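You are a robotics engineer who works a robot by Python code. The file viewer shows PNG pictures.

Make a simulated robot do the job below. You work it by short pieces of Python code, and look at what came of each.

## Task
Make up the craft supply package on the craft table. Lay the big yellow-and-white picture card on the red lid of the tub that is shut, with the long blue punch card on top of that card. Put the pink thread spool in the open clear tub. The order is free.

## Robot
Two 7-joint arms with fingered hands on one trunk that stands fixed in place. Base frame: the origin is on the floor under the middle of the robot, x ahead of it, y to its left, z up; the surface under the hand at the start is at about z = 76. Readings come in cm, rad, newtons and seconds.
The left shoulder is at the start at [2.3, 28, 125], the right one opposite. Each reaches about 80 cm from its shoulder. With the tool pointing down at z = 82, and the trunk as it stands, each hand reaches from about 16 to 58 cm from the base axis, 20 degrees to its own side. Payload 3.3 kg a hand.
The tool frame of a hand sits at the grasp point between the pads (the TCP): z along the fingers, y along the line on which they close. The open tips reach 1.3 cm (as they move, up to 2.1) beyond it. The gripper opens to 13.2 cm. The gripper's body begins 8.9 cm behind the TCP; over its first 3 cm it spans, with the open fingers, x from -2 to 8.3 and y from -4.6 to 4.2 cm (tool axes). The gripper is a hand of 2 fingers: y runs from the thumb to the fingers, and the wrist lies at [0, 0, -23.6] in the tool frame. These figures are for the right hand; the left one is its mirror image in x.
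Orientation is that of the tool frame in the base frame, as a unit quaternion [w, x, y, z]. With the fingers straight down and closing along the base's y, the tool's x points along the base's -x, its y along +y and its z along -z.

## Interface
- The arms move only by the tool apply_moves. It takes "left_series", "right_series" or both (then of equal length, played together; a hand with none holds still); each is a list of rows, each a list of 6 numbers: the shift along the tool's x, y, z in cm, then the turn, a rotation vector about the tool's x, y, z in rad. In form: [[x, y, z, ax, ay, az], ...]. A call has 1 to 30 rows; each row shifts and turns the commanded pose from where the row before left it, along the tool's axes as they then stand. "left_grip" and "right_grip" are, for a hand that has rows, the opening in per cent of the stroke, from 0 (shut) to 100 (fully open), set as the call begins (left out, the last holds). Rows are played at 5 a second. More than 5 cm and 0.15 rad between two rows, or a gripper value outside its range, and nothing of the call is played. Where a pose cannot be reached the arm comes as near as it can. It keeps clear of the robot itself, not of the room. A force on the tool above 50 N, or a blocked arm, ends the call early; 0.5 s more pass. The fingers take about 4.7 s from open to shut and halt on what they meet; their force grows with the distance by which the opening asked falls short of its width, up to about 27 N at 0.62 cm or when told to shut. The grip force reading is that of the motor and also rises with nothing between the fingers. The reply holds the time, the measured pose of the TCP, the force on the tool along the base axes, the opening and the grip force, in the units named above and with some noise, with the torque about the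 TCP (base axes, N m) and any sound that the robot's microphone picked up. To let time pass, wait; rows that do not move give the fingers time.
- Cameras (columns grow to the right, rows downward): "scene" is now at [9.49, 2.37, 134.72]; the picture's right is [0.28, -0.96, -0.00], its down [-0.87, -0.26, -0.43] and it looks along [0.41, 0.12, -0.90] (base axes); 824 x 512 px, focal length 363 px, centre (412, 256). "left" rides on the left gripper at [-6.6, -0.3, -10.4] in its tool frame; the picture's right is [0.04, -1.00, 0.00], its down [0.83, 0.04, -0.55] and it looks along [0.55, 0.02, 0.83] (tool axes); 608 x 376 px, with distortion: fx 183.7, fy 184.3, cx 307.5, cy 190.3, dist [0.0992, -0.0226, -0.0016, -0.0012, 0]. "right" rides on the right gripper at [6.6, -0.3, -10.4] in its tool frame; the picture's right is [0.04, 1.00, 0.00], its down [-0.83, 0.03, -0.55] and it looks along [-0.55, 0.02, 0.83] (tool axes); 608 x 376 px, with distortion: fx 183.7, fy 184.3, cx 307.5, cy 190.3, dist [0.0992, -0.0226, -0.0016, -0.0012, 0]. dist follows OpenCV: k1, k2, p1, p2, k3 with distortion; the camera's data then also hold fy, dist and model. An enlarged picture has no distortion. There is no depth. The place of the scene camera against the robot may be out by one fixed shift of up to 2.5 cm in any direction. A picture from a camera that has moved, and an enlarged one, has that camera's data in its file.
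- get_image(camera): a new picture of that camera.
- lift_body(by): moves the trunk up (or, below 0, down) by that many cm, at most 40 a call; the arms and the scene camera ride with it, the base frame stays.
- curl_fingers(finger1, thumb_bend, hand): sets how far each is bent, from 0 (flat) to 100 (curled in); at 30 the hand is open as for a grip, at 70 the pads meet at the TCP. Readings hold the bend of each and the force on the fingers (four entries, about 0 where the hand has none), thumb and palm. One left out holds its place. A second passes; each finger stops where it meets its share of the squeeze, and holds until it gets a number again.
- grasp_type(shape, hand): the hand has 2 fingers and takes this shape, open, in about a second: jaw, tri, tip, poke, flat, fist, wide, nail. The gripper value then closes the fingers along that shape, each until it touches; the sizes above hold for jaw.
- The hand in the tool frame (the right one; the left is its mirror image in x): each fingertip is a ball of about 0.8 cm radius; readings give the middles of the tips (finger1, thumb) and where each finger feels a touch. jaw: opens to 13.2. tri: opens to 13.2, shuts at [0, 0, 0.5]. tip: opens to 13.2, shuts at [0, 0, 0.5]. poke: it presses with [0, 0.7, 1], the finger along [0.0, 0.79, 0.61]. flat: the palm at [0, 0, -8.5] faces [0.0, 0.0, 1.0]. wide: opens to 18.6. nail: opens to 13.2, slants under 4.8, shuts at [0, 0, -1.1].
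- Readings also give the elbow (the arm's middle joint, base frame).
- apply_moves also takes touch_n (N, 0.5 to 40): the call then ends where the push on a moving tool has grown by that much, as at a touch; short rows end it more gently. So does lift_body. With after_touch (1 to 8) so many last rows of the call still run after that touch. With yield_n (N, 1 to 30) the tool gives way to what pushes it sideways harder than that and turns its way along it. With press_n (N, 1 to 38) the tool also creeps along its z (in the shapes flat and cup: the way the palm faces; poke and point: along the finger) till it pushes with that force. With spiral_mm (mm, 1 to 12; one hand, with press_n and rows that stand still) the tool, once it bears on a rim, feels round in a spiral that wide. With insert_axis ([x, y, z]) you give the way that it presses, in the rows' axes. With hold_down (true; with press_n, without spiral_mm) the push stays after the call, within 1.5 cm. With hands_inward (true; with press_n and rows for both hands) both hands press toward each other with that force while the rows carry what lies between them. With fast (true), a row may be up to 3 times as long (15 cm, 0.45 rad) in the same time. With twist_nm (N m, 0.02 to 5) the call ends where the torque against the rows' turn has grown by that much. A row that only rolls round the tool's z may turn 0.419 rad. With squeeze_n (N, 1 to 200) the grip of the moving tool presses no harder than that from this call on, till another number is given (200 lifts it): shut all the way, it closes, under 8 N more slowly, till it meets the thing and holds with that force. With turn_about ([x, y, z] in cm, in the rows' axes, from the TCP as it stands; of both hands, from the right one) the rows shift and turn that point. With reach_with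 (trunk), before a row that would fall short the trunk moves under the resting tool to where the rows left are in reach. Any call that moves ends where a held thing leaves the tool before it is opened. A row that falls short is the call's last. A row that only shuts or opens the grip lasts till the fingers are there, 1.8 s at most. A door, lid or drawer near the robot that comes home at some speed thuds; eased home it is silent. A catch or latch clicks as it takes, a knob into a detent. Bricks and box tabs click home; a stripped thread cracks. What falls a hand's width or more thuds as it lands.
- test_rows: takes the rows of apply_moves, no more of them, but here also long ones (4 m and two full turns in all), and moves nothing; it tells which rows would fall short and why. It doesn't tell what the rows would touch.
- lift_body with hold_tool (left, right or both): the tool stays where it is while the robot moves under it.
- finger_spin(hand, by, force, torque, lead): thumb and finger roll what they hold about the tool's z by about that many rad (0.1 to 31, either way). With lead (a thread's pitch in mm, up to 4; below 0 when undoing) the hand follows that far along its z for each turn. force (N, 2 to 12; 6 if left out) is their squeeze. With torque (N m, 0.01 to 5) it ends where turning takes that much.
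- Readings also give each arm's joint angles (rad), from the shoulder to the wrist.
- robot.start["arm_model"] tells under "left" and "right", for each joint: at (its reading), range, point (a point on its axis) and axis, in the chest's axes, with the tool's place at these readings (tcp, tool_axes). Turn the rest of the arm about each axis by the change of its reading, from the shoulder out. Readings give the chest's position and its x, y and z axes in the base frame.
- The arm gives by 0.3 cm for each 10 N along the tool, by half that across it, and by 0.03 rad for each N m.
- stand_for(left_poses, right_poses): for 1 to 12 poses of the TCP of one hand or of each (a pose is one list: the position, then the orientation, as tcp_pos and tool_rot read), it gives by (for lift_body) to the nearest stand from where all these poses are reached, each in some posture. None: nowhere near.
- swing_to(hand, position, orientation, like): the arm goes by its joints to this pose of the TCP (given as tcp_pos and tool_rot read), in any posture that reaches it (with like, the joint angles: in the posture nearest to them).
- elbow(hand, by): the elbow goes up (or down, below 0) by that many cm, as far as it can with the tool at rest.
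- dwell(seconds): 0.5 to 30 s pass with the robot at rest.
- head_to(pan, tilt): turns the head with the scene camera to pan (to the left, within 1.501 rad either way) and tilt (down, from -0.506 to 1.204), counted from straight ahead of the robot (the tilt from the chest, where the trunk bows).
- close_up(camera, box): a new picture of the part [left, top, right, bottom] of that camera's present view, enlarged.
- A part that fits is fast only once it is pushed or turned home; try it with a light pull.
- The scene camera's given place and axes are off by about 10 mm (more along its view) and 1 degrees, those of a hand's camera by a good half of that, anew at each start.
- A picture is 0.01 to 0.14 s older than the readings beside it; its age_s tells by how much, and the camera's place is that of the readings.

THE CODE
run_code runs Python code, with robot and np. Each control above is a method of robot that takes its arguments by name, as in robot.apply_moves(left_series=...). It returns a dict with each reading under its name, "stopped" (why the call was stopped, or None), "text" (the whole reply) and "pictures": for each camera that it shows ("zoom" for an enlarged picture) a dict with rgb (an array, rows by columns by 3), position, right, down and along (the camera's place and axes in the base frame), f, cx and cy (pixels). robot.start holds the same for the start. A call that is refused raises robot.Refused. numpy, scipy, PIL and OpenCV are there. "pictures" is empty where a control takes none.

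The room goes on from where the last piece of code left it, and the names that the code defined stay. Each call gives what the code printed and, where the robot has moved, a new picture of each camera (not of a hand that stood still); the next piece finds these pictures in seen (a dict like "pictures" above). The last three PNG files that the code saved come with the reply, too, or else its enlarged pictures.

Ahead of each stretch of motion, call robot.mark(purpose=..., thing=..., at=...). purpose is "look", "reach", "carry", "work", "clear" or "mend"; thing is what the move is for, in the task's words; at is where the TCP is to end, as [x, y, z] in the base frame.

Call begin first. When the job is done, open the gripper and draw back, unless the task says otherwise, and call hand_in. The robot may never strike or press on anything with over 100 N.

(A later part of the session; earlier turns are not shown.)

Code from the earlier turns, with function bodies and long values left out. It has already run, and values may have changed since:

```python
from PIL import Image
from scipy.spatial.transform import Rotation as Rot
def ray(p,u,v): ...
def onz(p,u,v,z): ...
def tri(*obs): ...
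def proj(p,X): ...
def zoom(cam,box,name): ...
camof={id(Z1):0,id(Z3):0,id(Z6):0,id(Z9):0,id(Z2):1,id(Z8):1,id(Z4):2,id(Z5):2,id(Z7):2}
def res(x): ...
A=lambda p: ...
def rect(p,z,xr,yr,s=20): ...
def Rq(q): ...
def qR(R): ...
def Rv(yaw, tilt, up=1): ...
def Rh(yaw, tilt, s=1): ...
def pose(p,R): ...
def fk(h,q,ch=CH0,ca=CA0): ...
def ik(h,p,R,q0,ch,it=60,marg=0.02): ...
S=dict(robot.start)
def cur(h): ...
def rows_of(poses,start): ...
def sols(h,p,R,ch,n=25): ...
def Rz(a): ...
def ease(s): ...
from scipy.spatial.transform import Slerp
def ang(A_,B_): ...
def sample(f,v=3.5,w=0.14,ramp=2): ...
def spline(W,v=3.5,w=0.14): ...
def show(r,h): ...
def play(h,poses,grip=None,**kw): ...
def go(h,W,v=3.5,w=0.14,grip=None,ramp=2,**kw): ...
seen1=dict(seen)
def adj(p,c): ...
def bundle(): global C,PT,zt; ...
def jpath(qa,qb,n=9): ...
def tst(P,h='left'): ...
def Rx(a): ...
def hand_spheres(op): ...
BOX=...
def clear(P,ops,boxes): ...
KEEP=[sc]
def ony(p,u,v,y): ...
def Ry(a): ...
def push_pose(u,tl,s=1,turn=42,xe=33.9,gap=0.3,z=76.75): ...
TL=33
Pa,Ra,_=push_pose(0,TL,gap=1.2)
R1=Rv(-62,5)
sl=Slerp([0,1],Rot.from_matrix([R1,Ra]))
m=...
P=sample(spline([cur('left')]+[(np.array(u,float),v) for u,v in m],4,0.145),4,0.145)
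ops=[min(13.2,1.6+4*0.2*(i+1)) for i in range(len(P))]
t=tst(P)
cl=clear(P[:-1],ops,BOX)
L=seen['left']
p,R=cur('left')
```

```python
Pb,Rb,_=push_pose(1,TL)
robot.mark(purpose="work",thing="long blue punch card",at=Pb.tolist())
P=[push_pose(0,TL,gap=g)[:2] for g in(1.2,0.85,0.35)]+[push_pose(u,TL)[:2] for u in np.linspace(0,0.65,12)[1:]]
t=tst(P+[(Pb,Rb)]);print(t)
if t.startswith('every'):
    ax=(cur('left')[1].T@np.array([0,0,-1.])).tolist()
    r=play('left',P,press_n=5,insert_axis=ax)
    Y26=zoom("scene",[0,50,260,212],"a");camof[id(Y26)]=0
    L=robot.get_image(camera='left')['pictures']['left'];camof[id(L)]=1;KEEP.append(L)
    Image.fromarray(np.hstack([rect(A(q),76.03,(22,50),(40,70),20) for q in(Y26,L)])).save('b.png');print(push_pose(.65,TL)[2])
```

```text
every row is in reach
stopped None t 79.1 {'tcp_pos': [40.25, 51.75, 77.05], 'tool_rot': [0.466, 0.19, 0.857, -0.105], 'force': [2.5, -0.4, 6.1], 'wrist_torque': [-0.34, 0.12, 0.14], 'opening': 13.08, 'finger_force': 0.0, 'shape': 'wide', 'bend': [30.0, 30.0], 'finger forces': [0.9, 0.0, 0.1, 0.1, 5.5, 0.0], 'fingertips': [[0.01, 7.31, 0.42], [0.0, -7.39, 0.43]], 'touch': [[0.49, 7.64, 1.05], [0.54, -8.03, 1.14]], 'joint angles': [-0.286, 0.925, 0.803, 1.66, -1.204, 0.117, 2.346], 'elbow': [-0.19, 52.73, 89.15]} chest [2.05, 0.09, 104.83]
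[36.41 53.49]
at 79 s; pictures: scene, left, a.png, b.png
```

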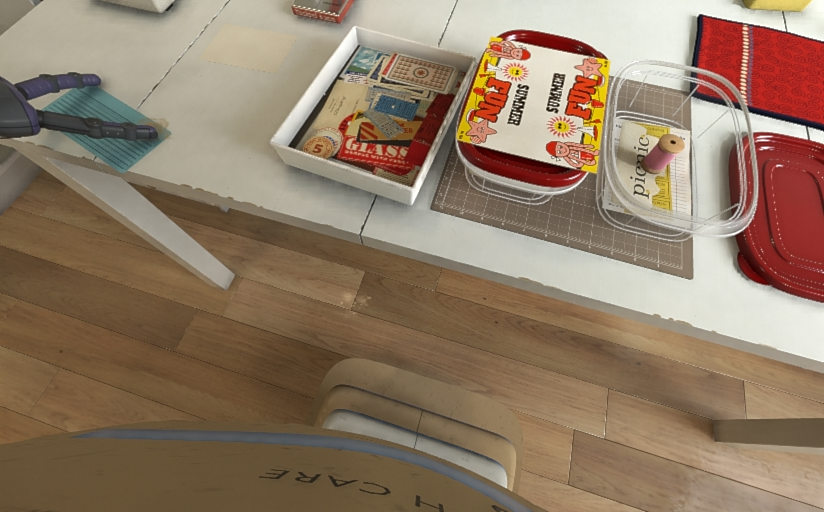

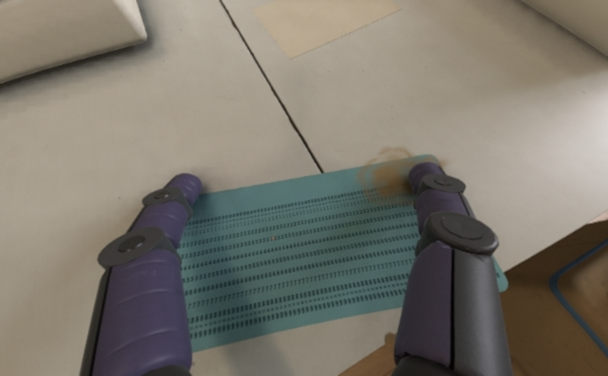

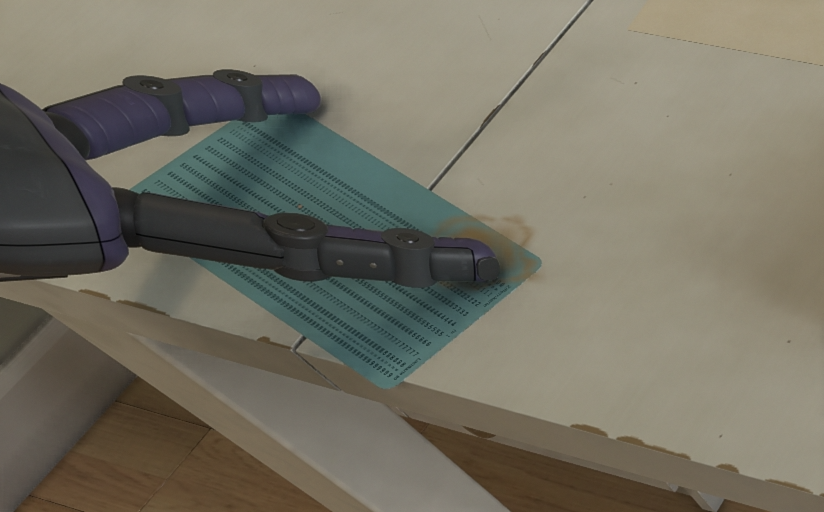

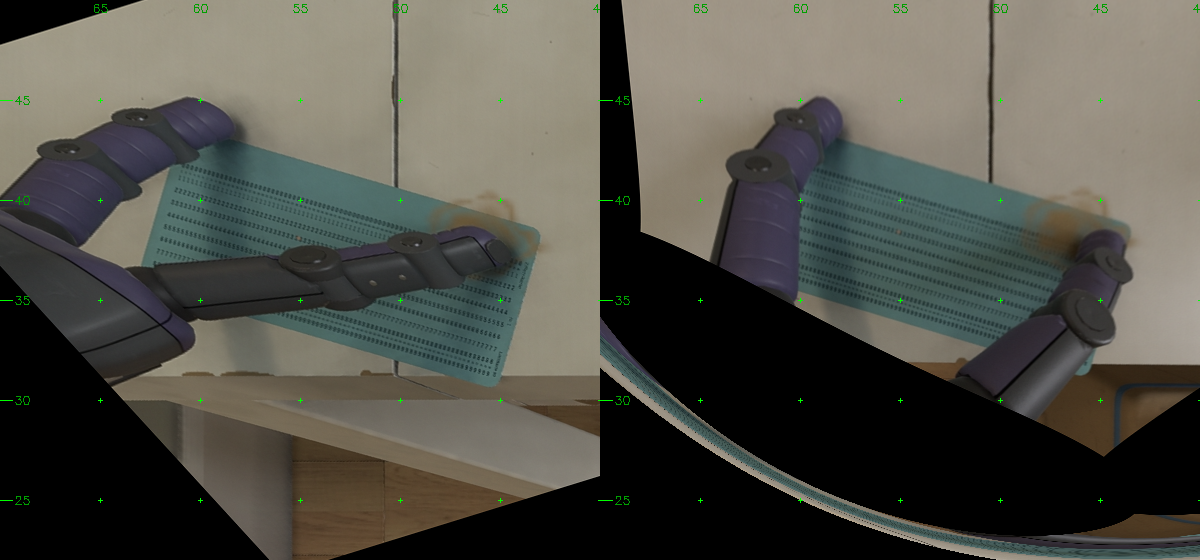

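```python
def card_from(pic,a,b,c):
    # a,b on the far long edge, c on the right end
    a,b,c=[onz(A(pic),*u,76.03)[:2] for u in(a,b,c)];e=(a-b)/np.linalg.norm(a-b);n=np.array([e[1],-e[0]])
    return b+e*((c-b)@e+9.36)-4.13*n,np.degrees(np.arctan2(n[1],n[0]))
BC,BY=card_from(Y26,(318,121),(535,255),(470,326));print(BC,BY)
kw=dict(turn=25,xe=33.9)
Pa2,Ra2,_=push_pose(0,TL,gap=1.0,**kw);Pb,Rb,cb=push_pose(1,TL,**kw);print(Pa2,Pb,cb,Pb+Rb@[0,-7.4,.45])
robot.mark(purpose="mend",thing="long blue punch card",at=Pa2.tolist())
p,R=cur('left')
go('left',[(p+[0,0,0.6],R),(Pa2+[0,0,0.6],Ra2)],v=1.0,w=0.1,ramp=1)
r=play('left',[(Pa2+[0,0,0.6-0.2*i],Ra2) for i in range(1,7)],touch_n=3)
```

```text
[37.16 52.95] -16.346844944635826
[41.68 51.62 77.02] [36.91 52.09 77.02] [33.9  54.74] [32.31 46.29 76.78]
4 rows
stopped None t 80.2 {'tcp_pos': [41.5, 51.56, 77.39], 'tool_rot': [0.473, 0.128, 0.869, -0.068], 'force': [-0.2, 0.1, -0.3], 'wrist_torque': [-0.02, -0.02, 0.01], 'opening': 13.17, 'finger_force': 0.1, 'shape': 'wide', 'bend': [30.0, 30.0], 'finger forces': [0.0, 0.0, 0.1, 0.1, 0.1, 0.0], 'fingertips': [[0.02, 7.46, 0.5], [0.02, -7.53, 0.51]], 'joint angles': [-0.267, 0.845, 0.812, 1.812, -1.15, -0.072, 2.494], 'elbow': [-0.37, 51.04, 87.51]} chest [2.07, 0.13, 104.82]
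stopped stopped in row 5 (left hand): the force on the tool changed by as much as was asked; the commanded pose now lies on the row's line, as far along as the tool got t 81.8 {'tcp_pos': [41.66, 51.77, 77.0], 'tool_rot': [0.468, 0.127, 0.872, -0.069], 'force': [0.3, 0.3, 0.6], 'wrist_torque': [-0.05, -0.03, -0.01], 'opening': 13.18, 'finger_force': 0.2, 'shape': 'wide', 'bend': [30.0, 30.0], 'finger forces': [0.3, 0.0, 0.0, 0.1, 0.1, 0.0], 'fingertips': [[0.02, 7.46, 0.5], [0.02, -7.53, 0.51]], 'joint angles': [-0.258, 0.852, 0.794, 1.791, -1.148, -0.072, 2.489], 'elbow': [-0.25, 51.47, 87.39]} chest [2.06, 0.13, 104.82]
at 82 s; pictures: scene, left
```

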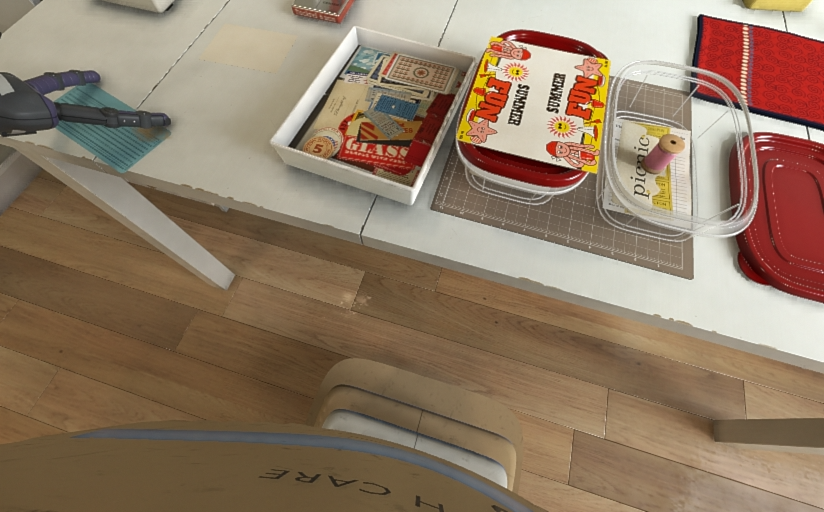

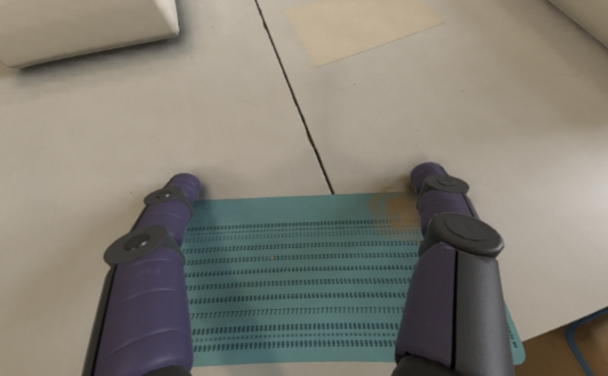

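```python
robot.mark(purpose="work",thing="long blue punch card",at=Pb.tolist())
def bias(pr,a=0.003):
    p,R=pr;f=R[:,2]*[1,1,0];f/=np.linalg.norm(f);return p,Rot.from_rotvec(f*a).as_matrix()@R
P=[bias(push_pose(0,TL,gap=g,**kw)[:2]) for g in(1.0,0.85,0.55,0.3)]+[bias(push_pose(u,TL,**kw)[:2]) for u in np.linspace(0,1,17)[1:]]
t=tst(P);print(t)
if t.startswith('every'):
    ax=(cur('left')[1].T@np.array([0,0,-1.])).tolist()
    r=play('left',P,press_n=6,insert_axis=ax)
    Y26=zoom("scene",[0,60,260,222],"a");camof[id(Y26)]=0
    L=robot.get_image(camera='left')['pictures']['left'];camof[id(L)]=1;KEEP.append(L)
    Image.fromarray(np.hstack([rect(A(q),76.03,(20,48),(40,70),20) for q in(Y26,L)])).save('b.png')
```

```text
every row is in reach
stopped None t 86.1 {'tcp_pos': [36.96, 52.03, 76.98], 'tool_rot': [0.452, 0.305, 0.821, -0.168], 'force': [1.3, -0.5, 8.3], 'wrist_torque': [-0.34, 0.21, 0.21], 'opening': 13.19, 'finger_force': 0.0, 'shape': 'wide', 'bend': [30.0, 30.0], 'finger forces': [1.6, 0.0, 0.0, 0.0, 6.5, 0.1], 'fingertips': [[0.05, 7.29, 0.59], [0.02, -7.53, 0.51]], 'touch': [[0.48, 7.82, 1.19], [0.44, -8.09, 1.08]], 'joint angles': [-0.316, 1.119, 0.707, 1.368, -1.314, 0.464, 2.025], 'elbow': [1.56, 55.24, 93.8]} chest [2.06, 0.09, 104.83]
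at 86 s; pictures: scene, left, a.png, b.png
```

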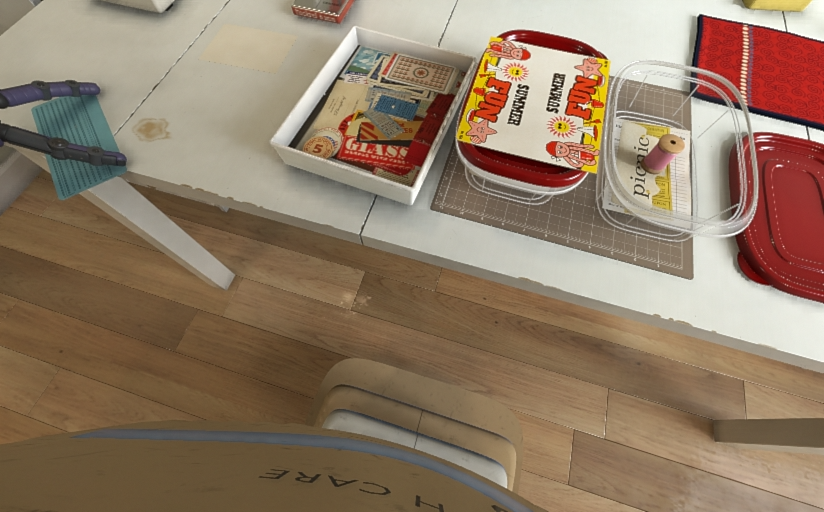

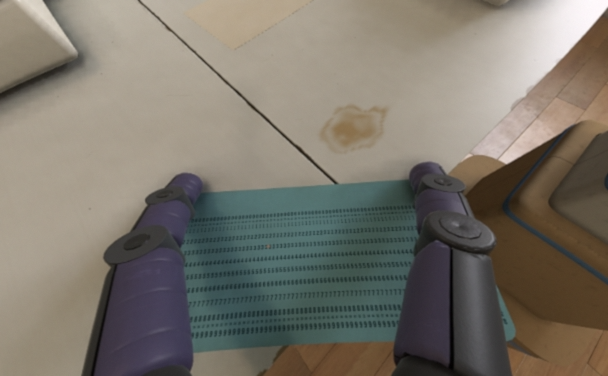

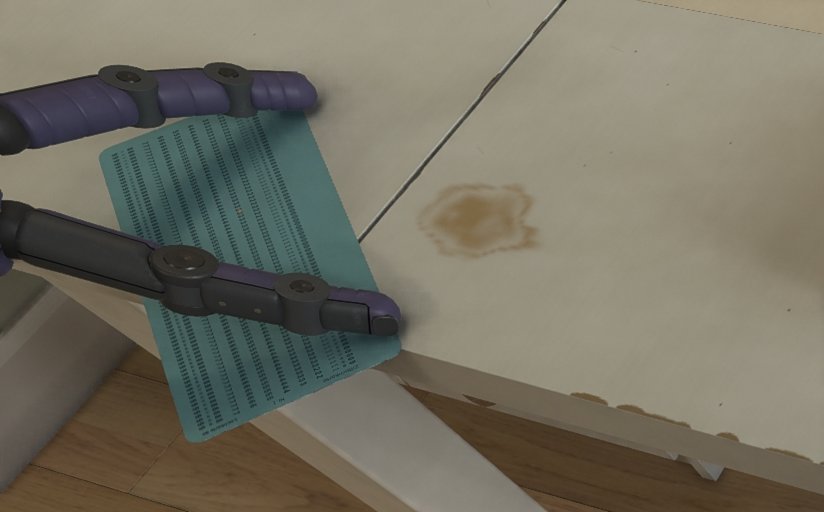

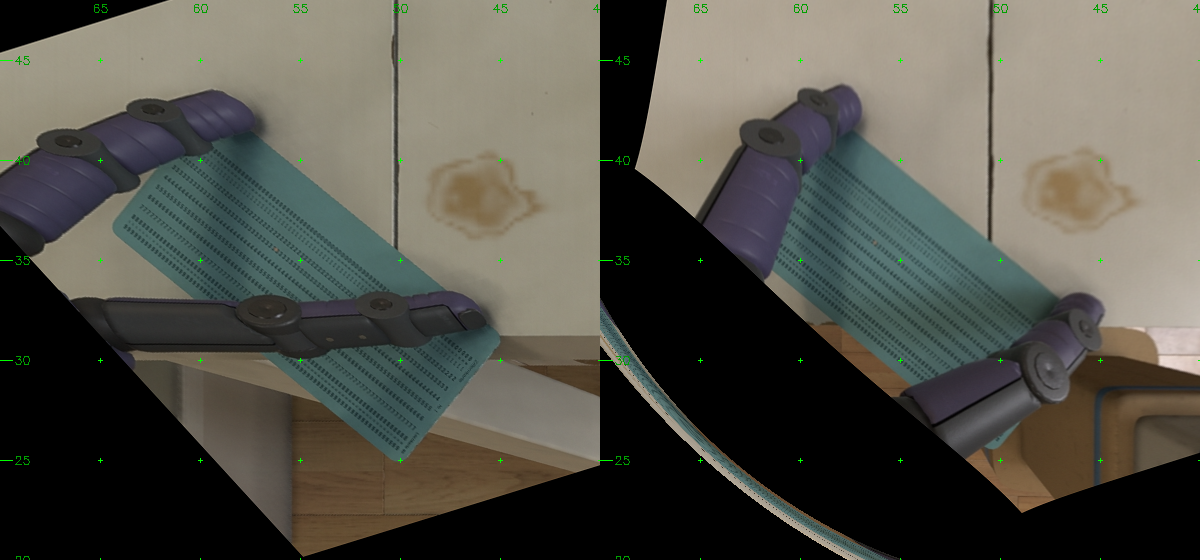

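```python
BC2,BY2=card_from(Y26,(308,120),(377,285),(300,396));print(BC2,BY2)
eB=np.array([-np.sin(np.radians(BY2)),np.cos(np.radians(BY2)),0]);nB=np.array([eB[1],-eB[0],0]);cB=np.r_[BC2,76.03]
def clear_card(P,ops):
    out=[]
    for (p,R),op in zip(P,ops):
        c_,r_=hand_spheres(op);X=(p+c_@R.T-cB)@np.column_stack([nB,eB,[0,0,1]])
        out.append(round(float((np.linalg.norm(X-np.clip(X,[-4.2,-9.4,-.4],[4.2,9.4,0]),axis=1)-r_).min()),1))
    return out
Rk=Rv(-3,0);pinB=cB-7.9*eB+[0,0,0.15];GB=pinB-0.5*Rk[:,2];PB=GB-4.2*eB-[0,0,0.15];print(pinB,GB,PB)
p,R=cur('left');sl=Slerp([0,1],Rot.from_matrix([R,Rk]));opts=[]
for m in [[(p+[0,0,1.5],R),([32,48.5,81],sl(0.2).as_matrix()),([25.5,45.5,80],sl(0.55).as_matrix()),(PB,Rk)],
          [(p+[0,0,1.5],R),([31,48,80.5],sl(0.18).as_matrix()),([25.5,45.5,78.5],sl(0.6).as_matrix()),(PB,Rk)]]:
    P=sample(spline([(p,R)]+[(np.array(u,float),v) for u,v in m],2.5,0.13),2.5,0.13)
    ops=[max(3.5,13.2-3*0.2*i) for i in range(len(P))]
    t=tst(P+[(GB,Rk),([31,48,85],Rv(-20,0)),([38,28,89],Rv(-55,0)),([42,12,90],Rv(-58,0)),([43.5,-2.2,88],Ry(10)@Rv(-54,0))])
    print(len(P),t,clear(P[2:],ops[2:],BOX),clear_card(P,ops));opts.append(P)
```

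```text
[33.94 54.7 ] -39.30627288127634
[28.93 48.59 76.18] [28.43 48.61 76.18] [25.77 45.36 76.03]
16 every row is in reach {'table': (2.0, 0), 'leg': (8.8, 0), 'box': (17.6, 2), 'tub': (38.3, 3)} [0.6, 1.6, 2.0, 2.4, 3.0, 3.7, 4.6, 5.3, 5.3, 4.7, 4.1, 3.6, 3.2, 3.0, 2.9, 2.8]
16 every row is in reach {'table': (1.9, 0), 'leg': (8.5, 0), 'box': (17.6, 2), 'tub': (38.1, 2)} [0.6, 1.6, 1.8, 2.5, 3.6, 4.0, 4.5, 5.0, 5.1, 4.9, 4.4, 3.9, 3.6, 3.3, 3.0, 2.8]
at 86 s; pictures: scene
```

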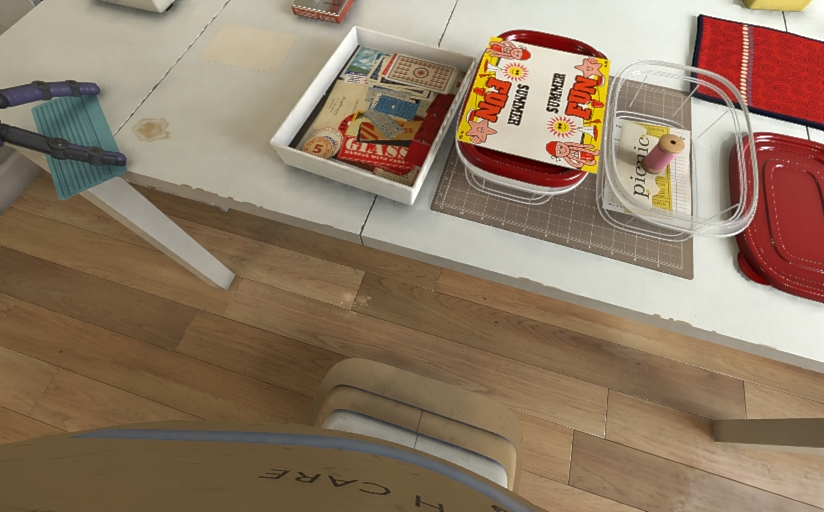

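```python
robot.mark(purpose="reach",thing="long blue punch card",at=GB.tolist())
play('left',opts[1],grip=18)
Y27=zoom("scene",[0,70,300,257],"a");camof[id(Y27)]=0
Y28=zoom("left",[200,100,420,376],"b");camof[id(Y28)]=1
```

```text
stopped None t 90.3 {'tcp_pos': [25.66, 45.42, 75.72], 'tool_rot': [0.51, 0.519, 0.484, 0.486], 'force': [0.2, 0.0, -0.8], 'wrist_torque': [-0.02, 0.01, -0.01], 'opening': 3.31, 'finger_force': 0.1, 'shape': 'wide', 'bend': [60.0, 60.0], 'finger forces': [0.0, 0.0, 0.0, 0.0, 0.0, 0.0], 'fingertips': [[0.07, 2.39, 0.47], [0.0, -2.48, 0.48]], 'joint angles': [-0.667, -0.028, 1.014, 1.993, -0.862, 0.51, 0.33], 'elbow': [-15.44, 29.54, 82.67]} chest [2.02, -0.12, 104.86]
at 90 s; pictures: scene, left, a.png, b.png
```

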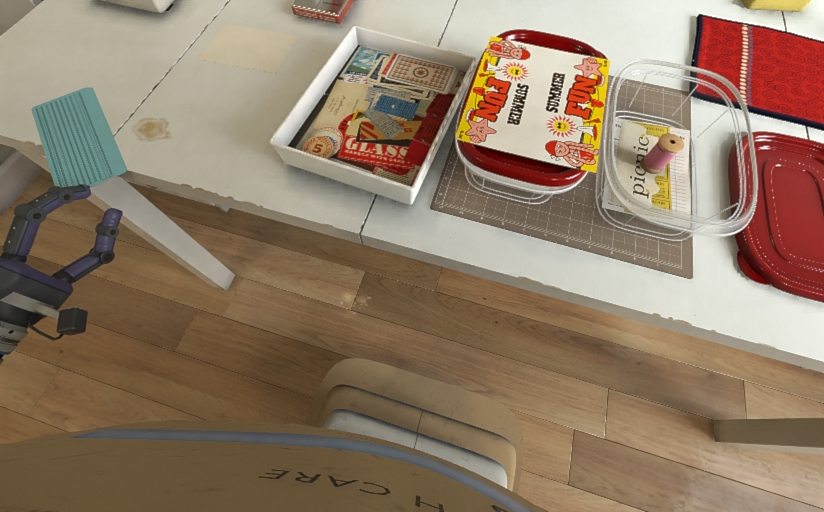

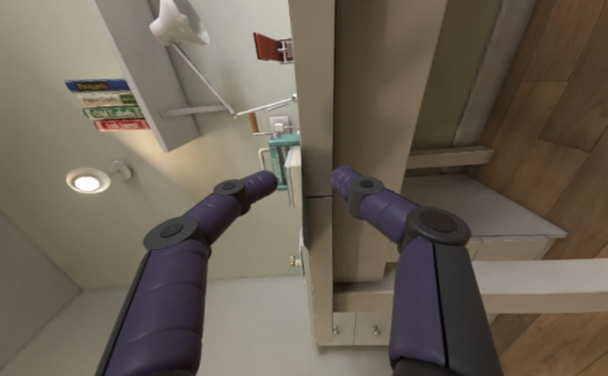

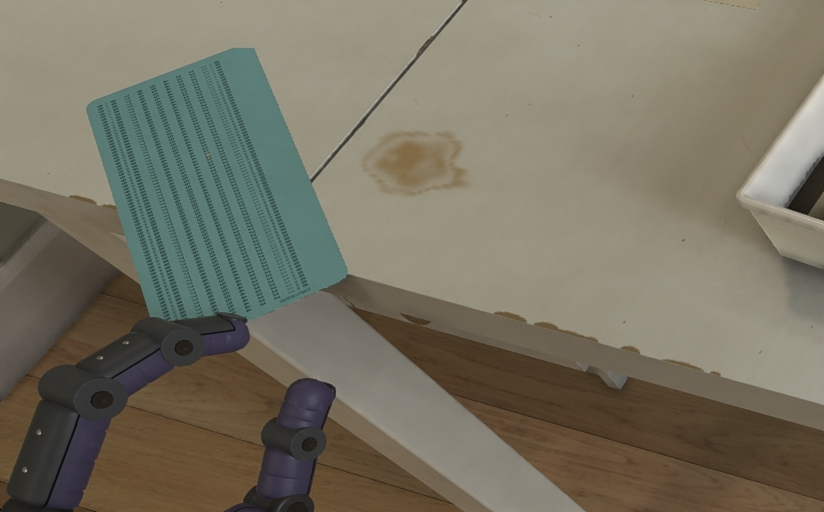

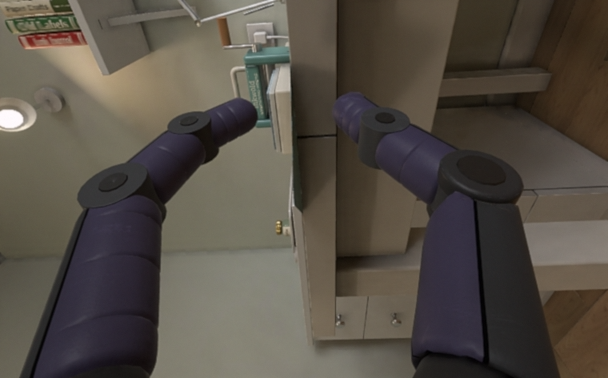

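```python
p,R=cur('left')
for tp,uv in zip(S['left_fingertips'],[(228,334),(309,399)]):
    X=p+R@tp;print(X,onz(A(Y27),*uv,X[2]))
print(card_from(Y27,(257,55),(344,265),(300,300)))
go('left',[(GB,Rk)],v=1.4,grip=12)
r=robot.apply_moves(left_series=[[0]*6],left_grip=0,squeeze_n=15);show(r,'left')
Y29=zoom("scene",[0,70,300,257],"a");camof[id(Y29)]=0
Y30=zoom("left",[200,100,420,376],"b");camof[id(Y30)]=1
```

```text
[26.15 45.44 78.11] [25.97 45.58 78.11]
[26.12 45.42 73.24] [25.68 45.5  73.24]
(array([33.78, 54.62]), np.float64(-39.384270815007255))
6 rows
stopped None t 91.8 {'tcp_pos': [28.38, 48.53, 76.18], 'tool_rot': [0.512, 0.514, 0.484, 0.489], 'force': [-0.7, 0.5, 0.6], 'wrist_torque': [-0.01, 0.02, 0.02], 'opening': 2.29, 'finger_force': 0.1, 'shape': 'wide', 'bend': [64.0, 63.0], 'finger forces': [0.1, 0.0, 0.1, 0.0, 0.1, 0.1], 'fingertips': [[0.04, 1.98, 0.58], [-0.02, -1.95, 0.3]], 'joint angles': [-0.588, 0.077, 1.021, 1.92, -0.841, 0.473, 0.386], 'elbow': [-12.89, 32.93, 81.29]} chest [2.03, -0.1, 104.86]
stopped None t 93.3 {'tcp_pos': [28.36, 48.5, 76.19], 'tool_rot': [0.512, 0.514, 0.484, 0.489], 'force': [-0.3, 0.3, 0.5], 'mean force': [-0.01, 0.11, -0.17], 'wrist_torque': [0.01, 0.02, -0.01], 'opening': 0.0, 'finger_force': 15.1, 'shape': 'wide', 'bend': [71.0, 71.0], 'finger forces': [9.9, 0.0, 0.0, 0.0, 9.7, 0.0], 'fingertips': [[0.05, 0.5, 0.46], [-0.09, -0.77, 0.42]], 'touch': [[0.03, -0.02, 0.59], [0.02, -0.09, 0.33]], 'joint angles': [-0.588, 0.077, 1.021, 1.922, -0.841, 0.471, 0.386], 'elbow': [-13.26, 32.67, 81.23]} chest [2.03, -0.1, 104.86]
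at 93 s; pictures: scene, left, a.png, b.png
```

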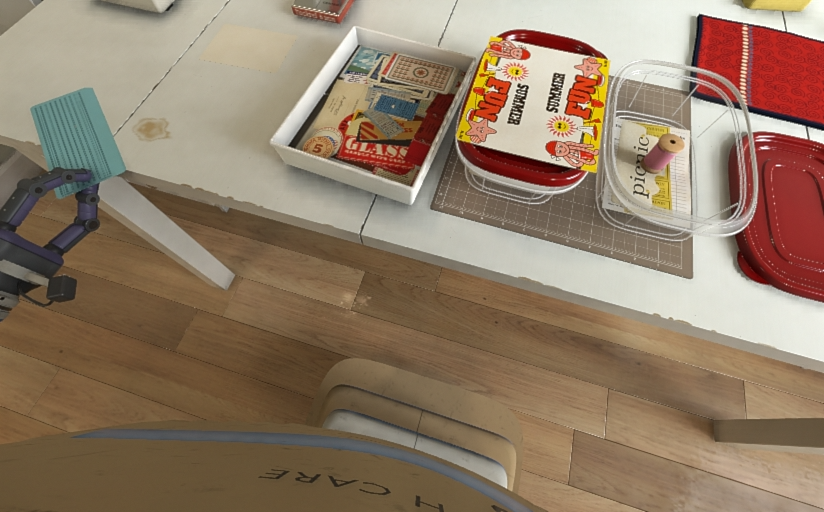

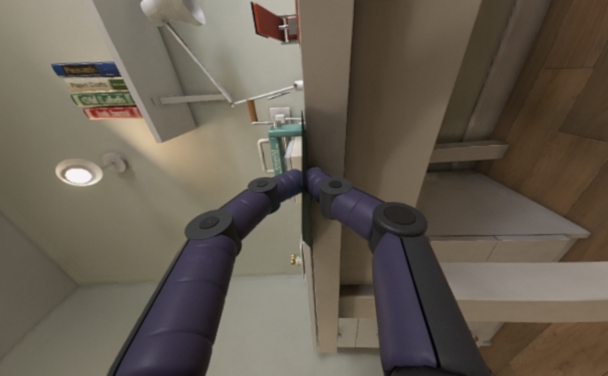

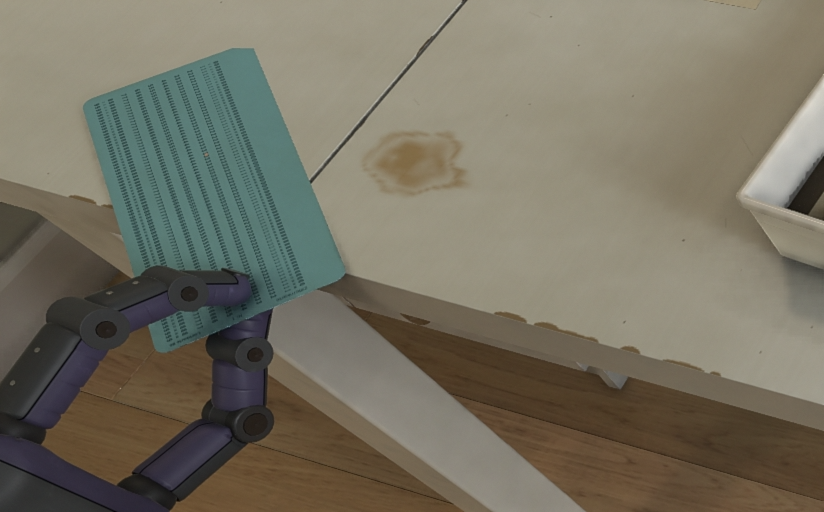

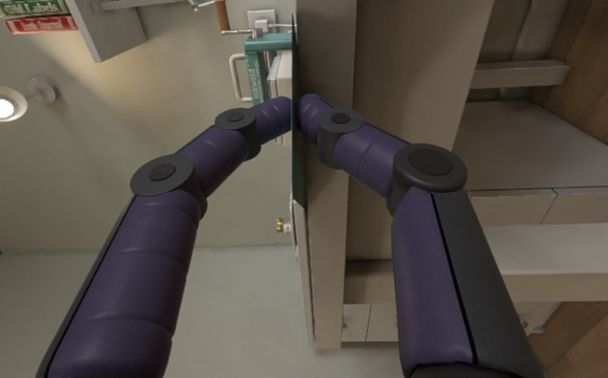

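```python
robot.mark(purpose="carry",thing="long blue punch card",at=[42.6,-2.3,88.2])
p,R=cur('left')
m=[(p+[0.2,0,3.5],Rk),([31.5,45,85],Rv(-22,0)),([36,36,88.5],Rv(-53.5,0))]
P=sample(spline([(p,R)]+[(np.array(u,float),v) for u,v in m],2.4,0.1),2.4,0.1)
t=tst(P+[([41.5,13,91],Rv(-58,0)),([42.6,-2.3,91],Rv(-54,0)),([42.6,-2.3,88],Ry(10)@Rv(-54,0))]);print(len(P),t,clear(P,[0]*40,BOX))
if t.startswith('every'):
    play('left',P)
    Y31=zoom("scene",[40,0,400,224],"a");camof[id(Y31)]=0
    Y32=zoom("left",[200,80,480,340],"b");camof[id(Y32)]=1
```

```text
13 every row is in reach {'table': (1.5, 0), 'leg': (12.0, 0), 'box': (10.4, 12), 'tub': (29.4, 12)}
stopped None t 97.0 {'tcp_pos': [36.09, 36.25, 88.47], 'tool_rot': [0.671, 0.672, 0.223, 0.222], 'force': [-0.3, -0.4, -0.1], 'wrist_torque': [-0.01, 0.02, 0.0], 'opening': 0.0, 'finger_force': 14.7, 'shape': 'wide', 'bend': [72.0, 71.0], 'finger forces': [12.8, 0.1, 0.0, 0.0, 12.9, 0.0], 'fingertips': [[-0.04, 0.54, 0.35], [0.0, -0.57, 0.44]], 'touch': [[-0.06, -0.14, 0.32], [0.0, -0.19, 0.37]], 'joint angles': [-0.34, 0.817, 0.759, 1.885, -1.051, 0.74, 0.74], 'elbow': [-1.99, 50.68, 87.25]} chest [2.24, 0.09, 104.86]
at 97 s; pictures: scene, left, a.png, b.png
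```

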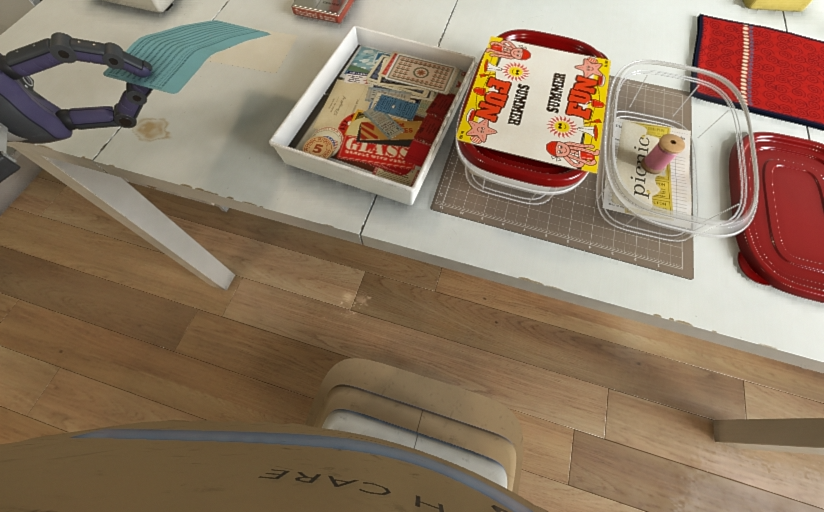

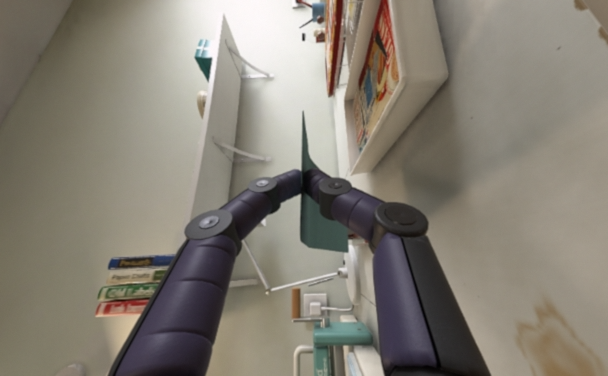

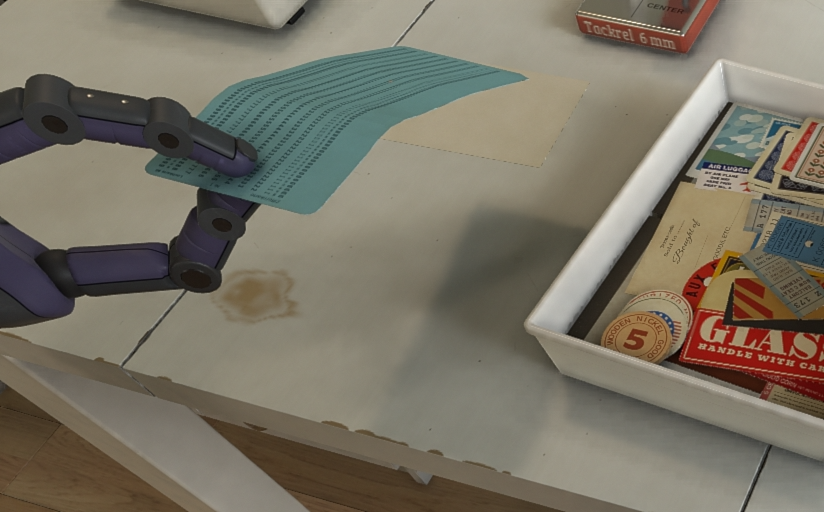

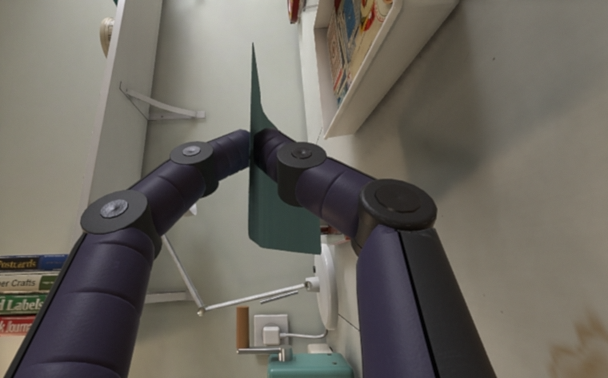

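```python
p,R=cur('left')
Xf,e=tri((A(Y31),405,47),(A(Y32),321,253));print(Xf,e,Xf-p)
print('fr',onz(A(Y31),527,77,Xf[2])-p,'near',onz(A(Y31),143,172,p[2]-.1)-p,onz(A(Y31),313,216,p[2]-.1)-p,'side',onz(A(Y31),375,143,p[2]-.3)-p)
Rpl=Ry(13)@Rv(-53.5,0);pin=np.array([43.65,-2.7,88.2]);TP=pin-0.5*Rpl[:,2]
droop=p[2]-Xf[2];zc=max(91,83.6+droop+2.0)
m=[([39.5,25,zc-0.7],Rv(-60,0)),([42.5,12,zc],Rv(-60,0)),([TP[0],TP[1]+1.5,zc],Rv(-54,0)),([TP[0],TP[1],zc-0.7],Rv(-53.5,0))]
P=sample(spline([(p,R)]+[(np.array(u,float),v) for u,v in m],3),3,ramp=3);t=tst(P+[(TP,Rpl),(TP+[-5.8,0,-1.6],Rpl)]);print(len(P),zc,t)
if t.startswith('every'):
    robot.mark(purpose="carry",thing="long blue punch card",at=TP.tolist())
    play('left',P)
    Y33=zoom("scene",[370,0,700,205],"a");camof[id(Y33)]=0
    Y34=zoom("left",[200,30,480,340],"b");camof[id(Y34)]=1
```

```text
[51.87 39.63 83.92] [0.16, 0.16] [15.78  3.38 -4.55]
fr [15.27 -4.65 -4.55] near [-1.2   4.05 -0.1 ] [-1.34 -4.54 -0.1 ] side [ 3.69 -4.44 -0.3 ]
17 91 every row is in reach
stopped None t 100.9 {'tcp_pos': [43.27, -2.48, 90.65], 'tool_rot': [0.673, 0.671, 0.219, 0.221], 'force': [-0.2, 0.8, -0.9], 'wrist_torque': [0.01, 0.0, -0.01], 'opening': 0.0, 'finger_force': 14.4, 'shape': 'wide', 'bend': [72.0, 71.0], 'finger forces': [12.9, 0.0, 0.0, 0.0, 12.8, 0.1], 'fingertips': [[-0.04, 0.54, 0.35], [0.0, -0.57, 0.44]], 'touch': [[0.01, -0.14, 0.39], [0.07, -0.09, 0.45]], 'joint angles': [0.264, 0.068, -0.328, 2.162, -0.728, -0.511, 0.562], 'elbow': [11.46, 29.35, 76.58]} chest [2.16, -0.05, 104.87]
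at 101 s; pictures: scene, left, a.png, b.png
```

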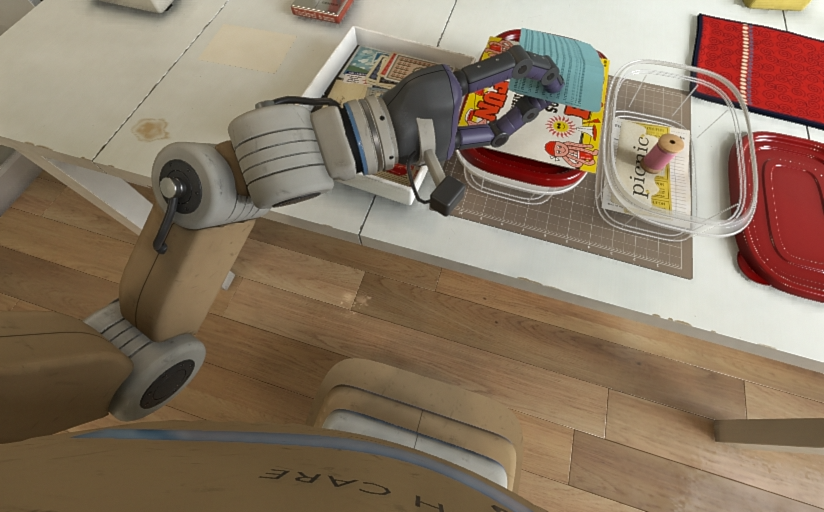

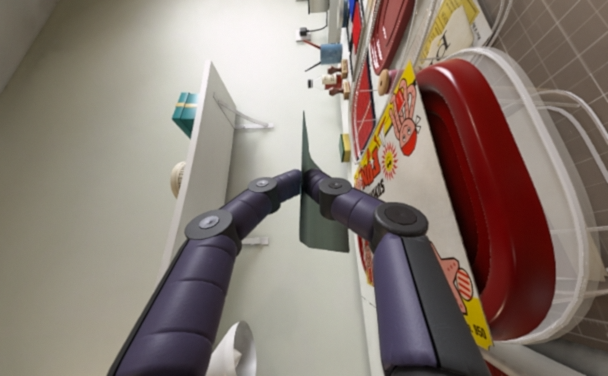

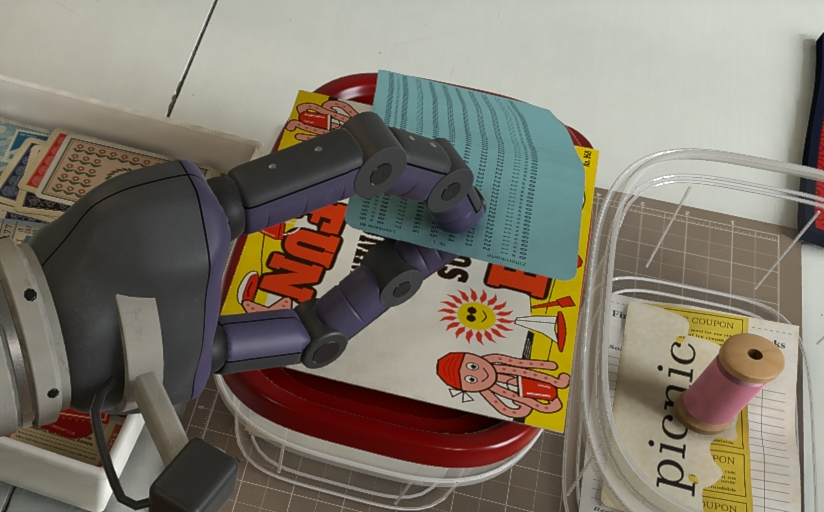

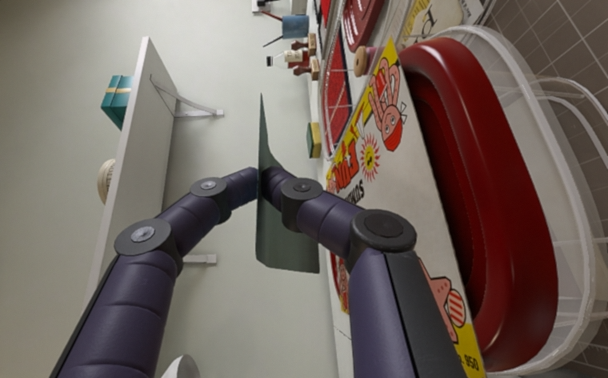

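```python
Rpl=Ry(13)@Rv(-52.8,0);pin=np.array([43.55,-2.85,88.25]);TP=pin-0.5*Rpl[:,2]
r=go('left',[(TP,Rpl)],v=0.5,w=0.04,ramp=1,touch_n=2.5)
Y33=zoom("scene",[370,0,700,205],"a");camof[id(Y33)]=0
Y34=zoom("left",[200,30,480,340],"b");camof[id(Y34)]=1
```

```text
7 rows
stopped None t 103.2 {'tcp_pos': [43.12, -2.31, 88.17], 'tool_rot': [0.64, 0.692, 0.301, 0.147], 'force': [-0.3, -0.7, 0.1], 'wrist_torque': [0.01, -0.01, 0.0], 'opening': 0.0, 'finger_force': 15.0, 'shape': 'wide', 'bend': [72.0, 71.0], 'finger forces': [12.8, 0.1, 0.0, 0.0, 12.8, 0.1], 'fingertips': [[-0.04, 0.54, 0.35], [0.0, -0.57, 0.44]], 'touch': [[-0.04, -0.06, 0.49], [0.06, -0.15, 0.43]], 'joint angles': [0.321, 0.093, -0.34, 2.18, -0.838, -0.653, 0.878], 'elbow': [13.3, 29.99, 77.28]} chest [2.16, -0.04, 104.87]
at 103 s; pictures: scene, left, a.png, b.png
```

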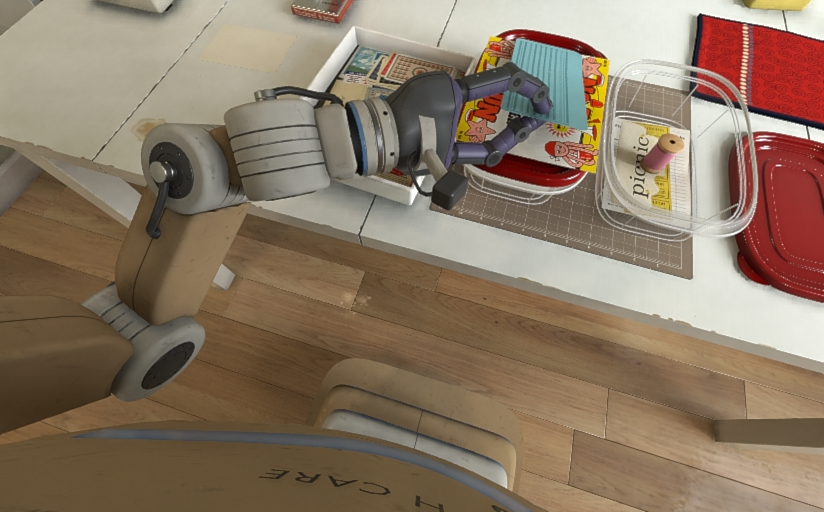

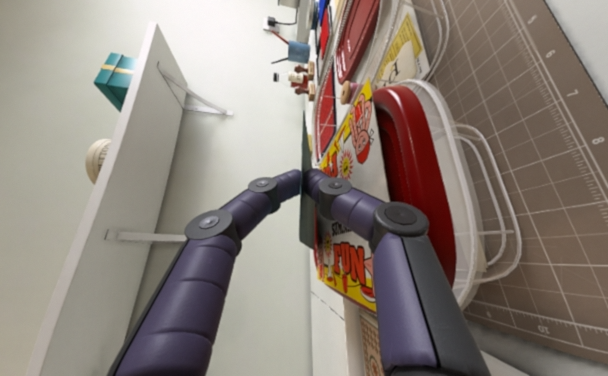

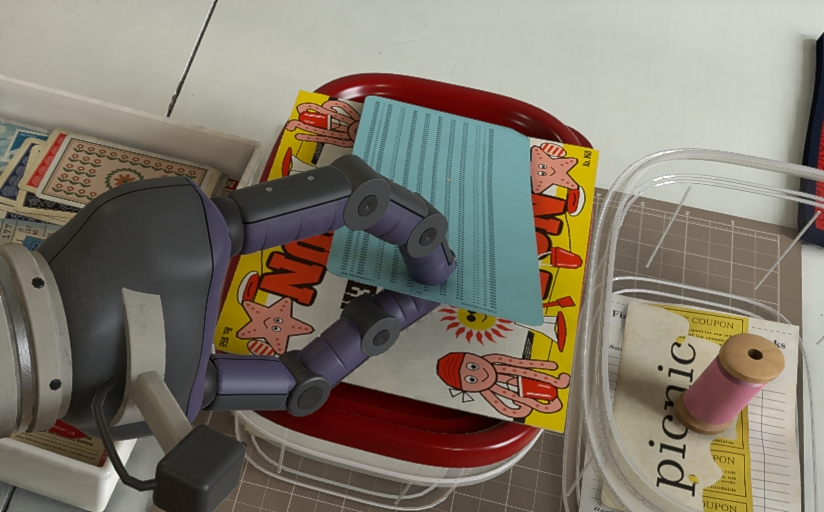

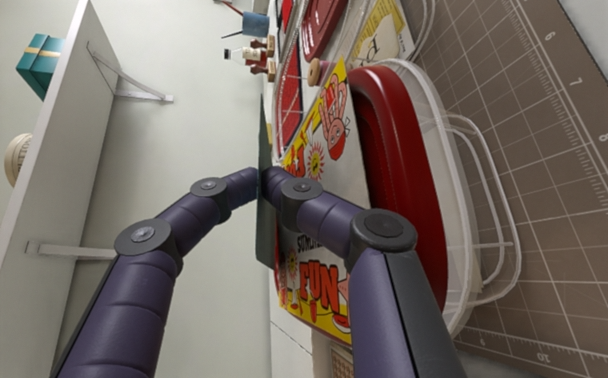

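```python
p,R=cur('left')
robot.mark(purpose="clear",thing="long blue punch card",at=(p+[-5.6,0,-1.8]).tolist())
P=[(p+d,Rpl) for d in([-0.3,0,0],[-0.9,0,-0.05],[-1.7,0,-0.3],[-2.6,0,-0.7],[-3.5,0,-1.15],[-4.4,0,-1.5],[-5.1,0,-1.7],[-5.6,0,-1.8])]
t=tst(P);print(t)
if t.startswith('every'):
    r=robot.curl_fingers(finger1=60,hand="left");show(r,'left')
    r=play('left',P)
    Y35=zoom("scene",[370,0,700,205],"a");camof[id(Y35)]=0
    Y36=zoom("left",[200,30,480,340],"b");camof[id(Y36)]=1
```

```text
every row is in reach
stopped None t 104.1 {'tcp_pos': [43.13, -2.32, 88.18], 'tool_rot': [0.64, 0.692, 0.301, 0.147], 'force': [0.1, 0.1, -0.6], 'mean force': [-0.14, 0.12, -0.03], 'wrist_torque': [-0.01, -0.02, 0.0], 'opening': 1.63, 'finger_force': 0.0, 'shape': 'fingers', 'bend': [60.0, 71.0], 'finger forces': [0.0, 0.0, 0.0, 0.0, 0.0, 0.0], 'fingertips': [[0.0, 2.55, 0.43], [0.03, -0.74, 0.49]], 'joint angles': [0.321, 0.093, -0.34, 2.18, -0.836, -0.653, 0.878], 'elbow': [13.3, 29.99, 77.28]} chest [2.17, -0.05, 104.87]
stopped None t 106.3 {'tcp_pos': [37.43, -2.35, 86.37], 'tool_rot': [0.642, 0.69, 0.299, 0.15], 'force': [-0.3, 0.0, -0.5], 'wrist_torque': [-0.01, 0.0, 0.02], 'opening': 1.61, 'finger_force': 0.1, 'shape': 'fingers', 'bend': [60.0, 71.0], 'finger forces': [0.1, 0.0, 0.0, 0.1, 0.0, 0.1], 'fingertips': [[-0.03, 2.52, 0.6], [0.03, -0.74, 0.49]], 'joint angles': [0.086, 0.091, -0.374, 2.332, -0.749, -0.67, 0.719], 'elbow': [6.22, 29.87, 75.7]} chest [2.13, -0.05, 104.87]
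at 106 s; pictures: scene, left, a.png, b.png
```

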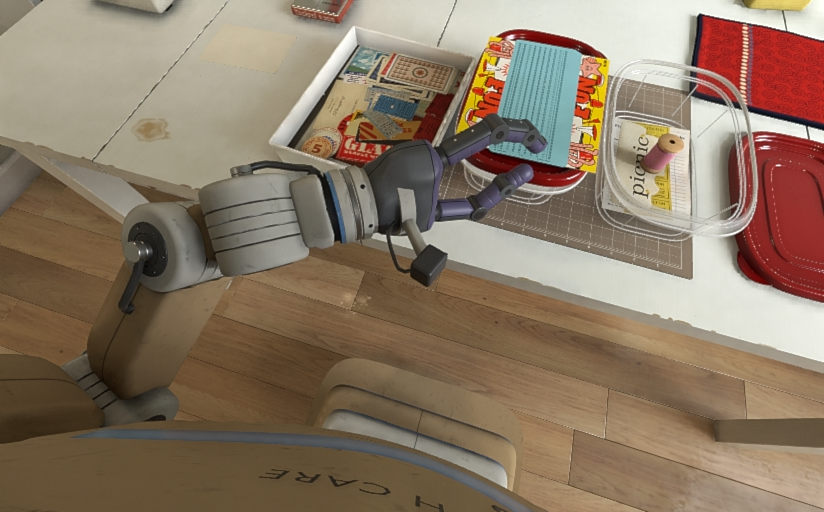

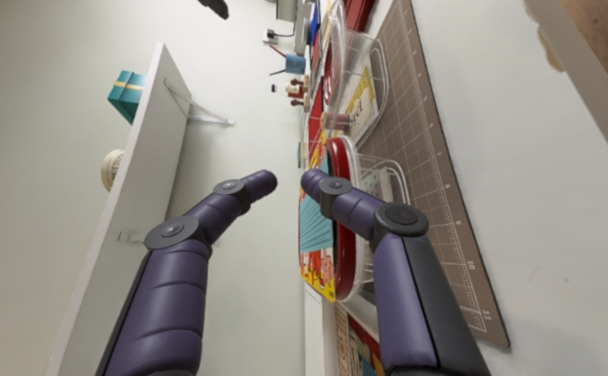

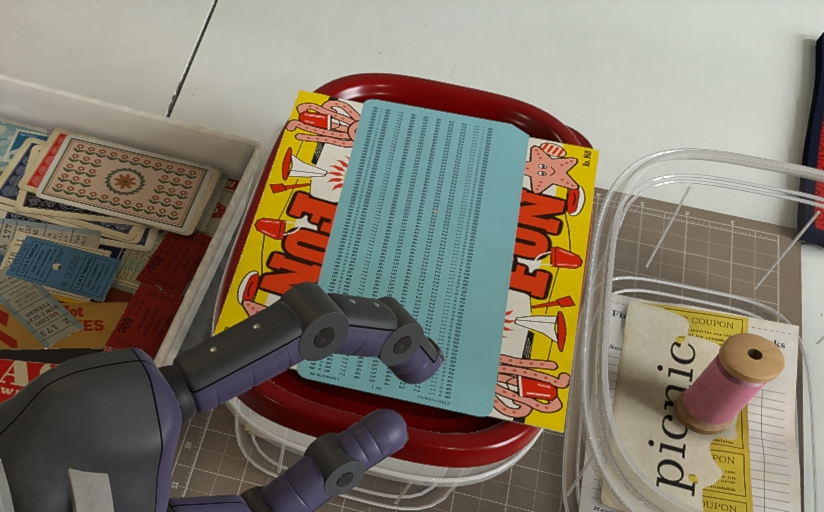

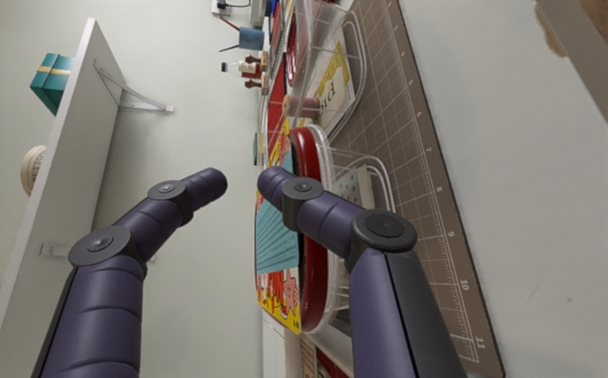

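```python
m=[([37,3.5,89.5],Rv(-61,6)),([36,24,93],Rv(-72,5))]
P=sample(spline([cur('left')]+[(np.array(u,float),v) for u,v in m]))
ops=[min(8,1.6+4*0.2*(i+1)) for i in range(len(P))]
t=tst(P);cl=clear(P[1:],ops[1:],BOX);print(len(P),t,cl)
if t.startswith('every'):
    robot.mark(purpose="clear",thing="long blue punch card",at=[36,24,93])
    play('left',P,grip=45)
    Y37=zoom("scene",[420,10,800,246],"a");camof[id(Y37)]=0
    sc=robot.get_image(camera='scene')['pictures']['scene']
    Image.fromarray(np.vstack([seen1['scene']['rgb'][:330],sc['rgb'][:330]])).save('b.png')
    Image.fromarray(rect(A(Y37),83.55,(34,68),(-30,10),20)).save('c.png')
```

```text
10 every row is in reach {'table': (7.0, 0), 'leg': (20.3, 8), 'box': (4.0, 0), 'tub': (1.2, 0)}
stopped None t 109.4 {'tcp_pos': [36.03, 23.93, 93.05], 'tool_rot': [0.665, 0.73, 0.118, 0.105], 'force': [0.3, 0.3, 0.9], 'wrist_torque': [0.0, 0.0, 0.02], 'opening': 8.13, 'finger_force': 0.1, 'shape': 'wide', 'bend': [45.0, 45.0], 'finger forces': [0.1, 0.0, 0.0, 0.0, 0.1, 0.0], 'fingertips': [[-0.04, 4.99, 0.57], [0.0, -4.99, 0.53]], 'joint angles': [0.058, 0.948, 0.394, 2.098, -1.04, 0.639, 1.025], 'elbow': [6.38, 52.34, 88.37]} chest [1.98, 0.09, 104.83]
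at 109 s; pictures: scene, left, a.png, b.png, c.png
```

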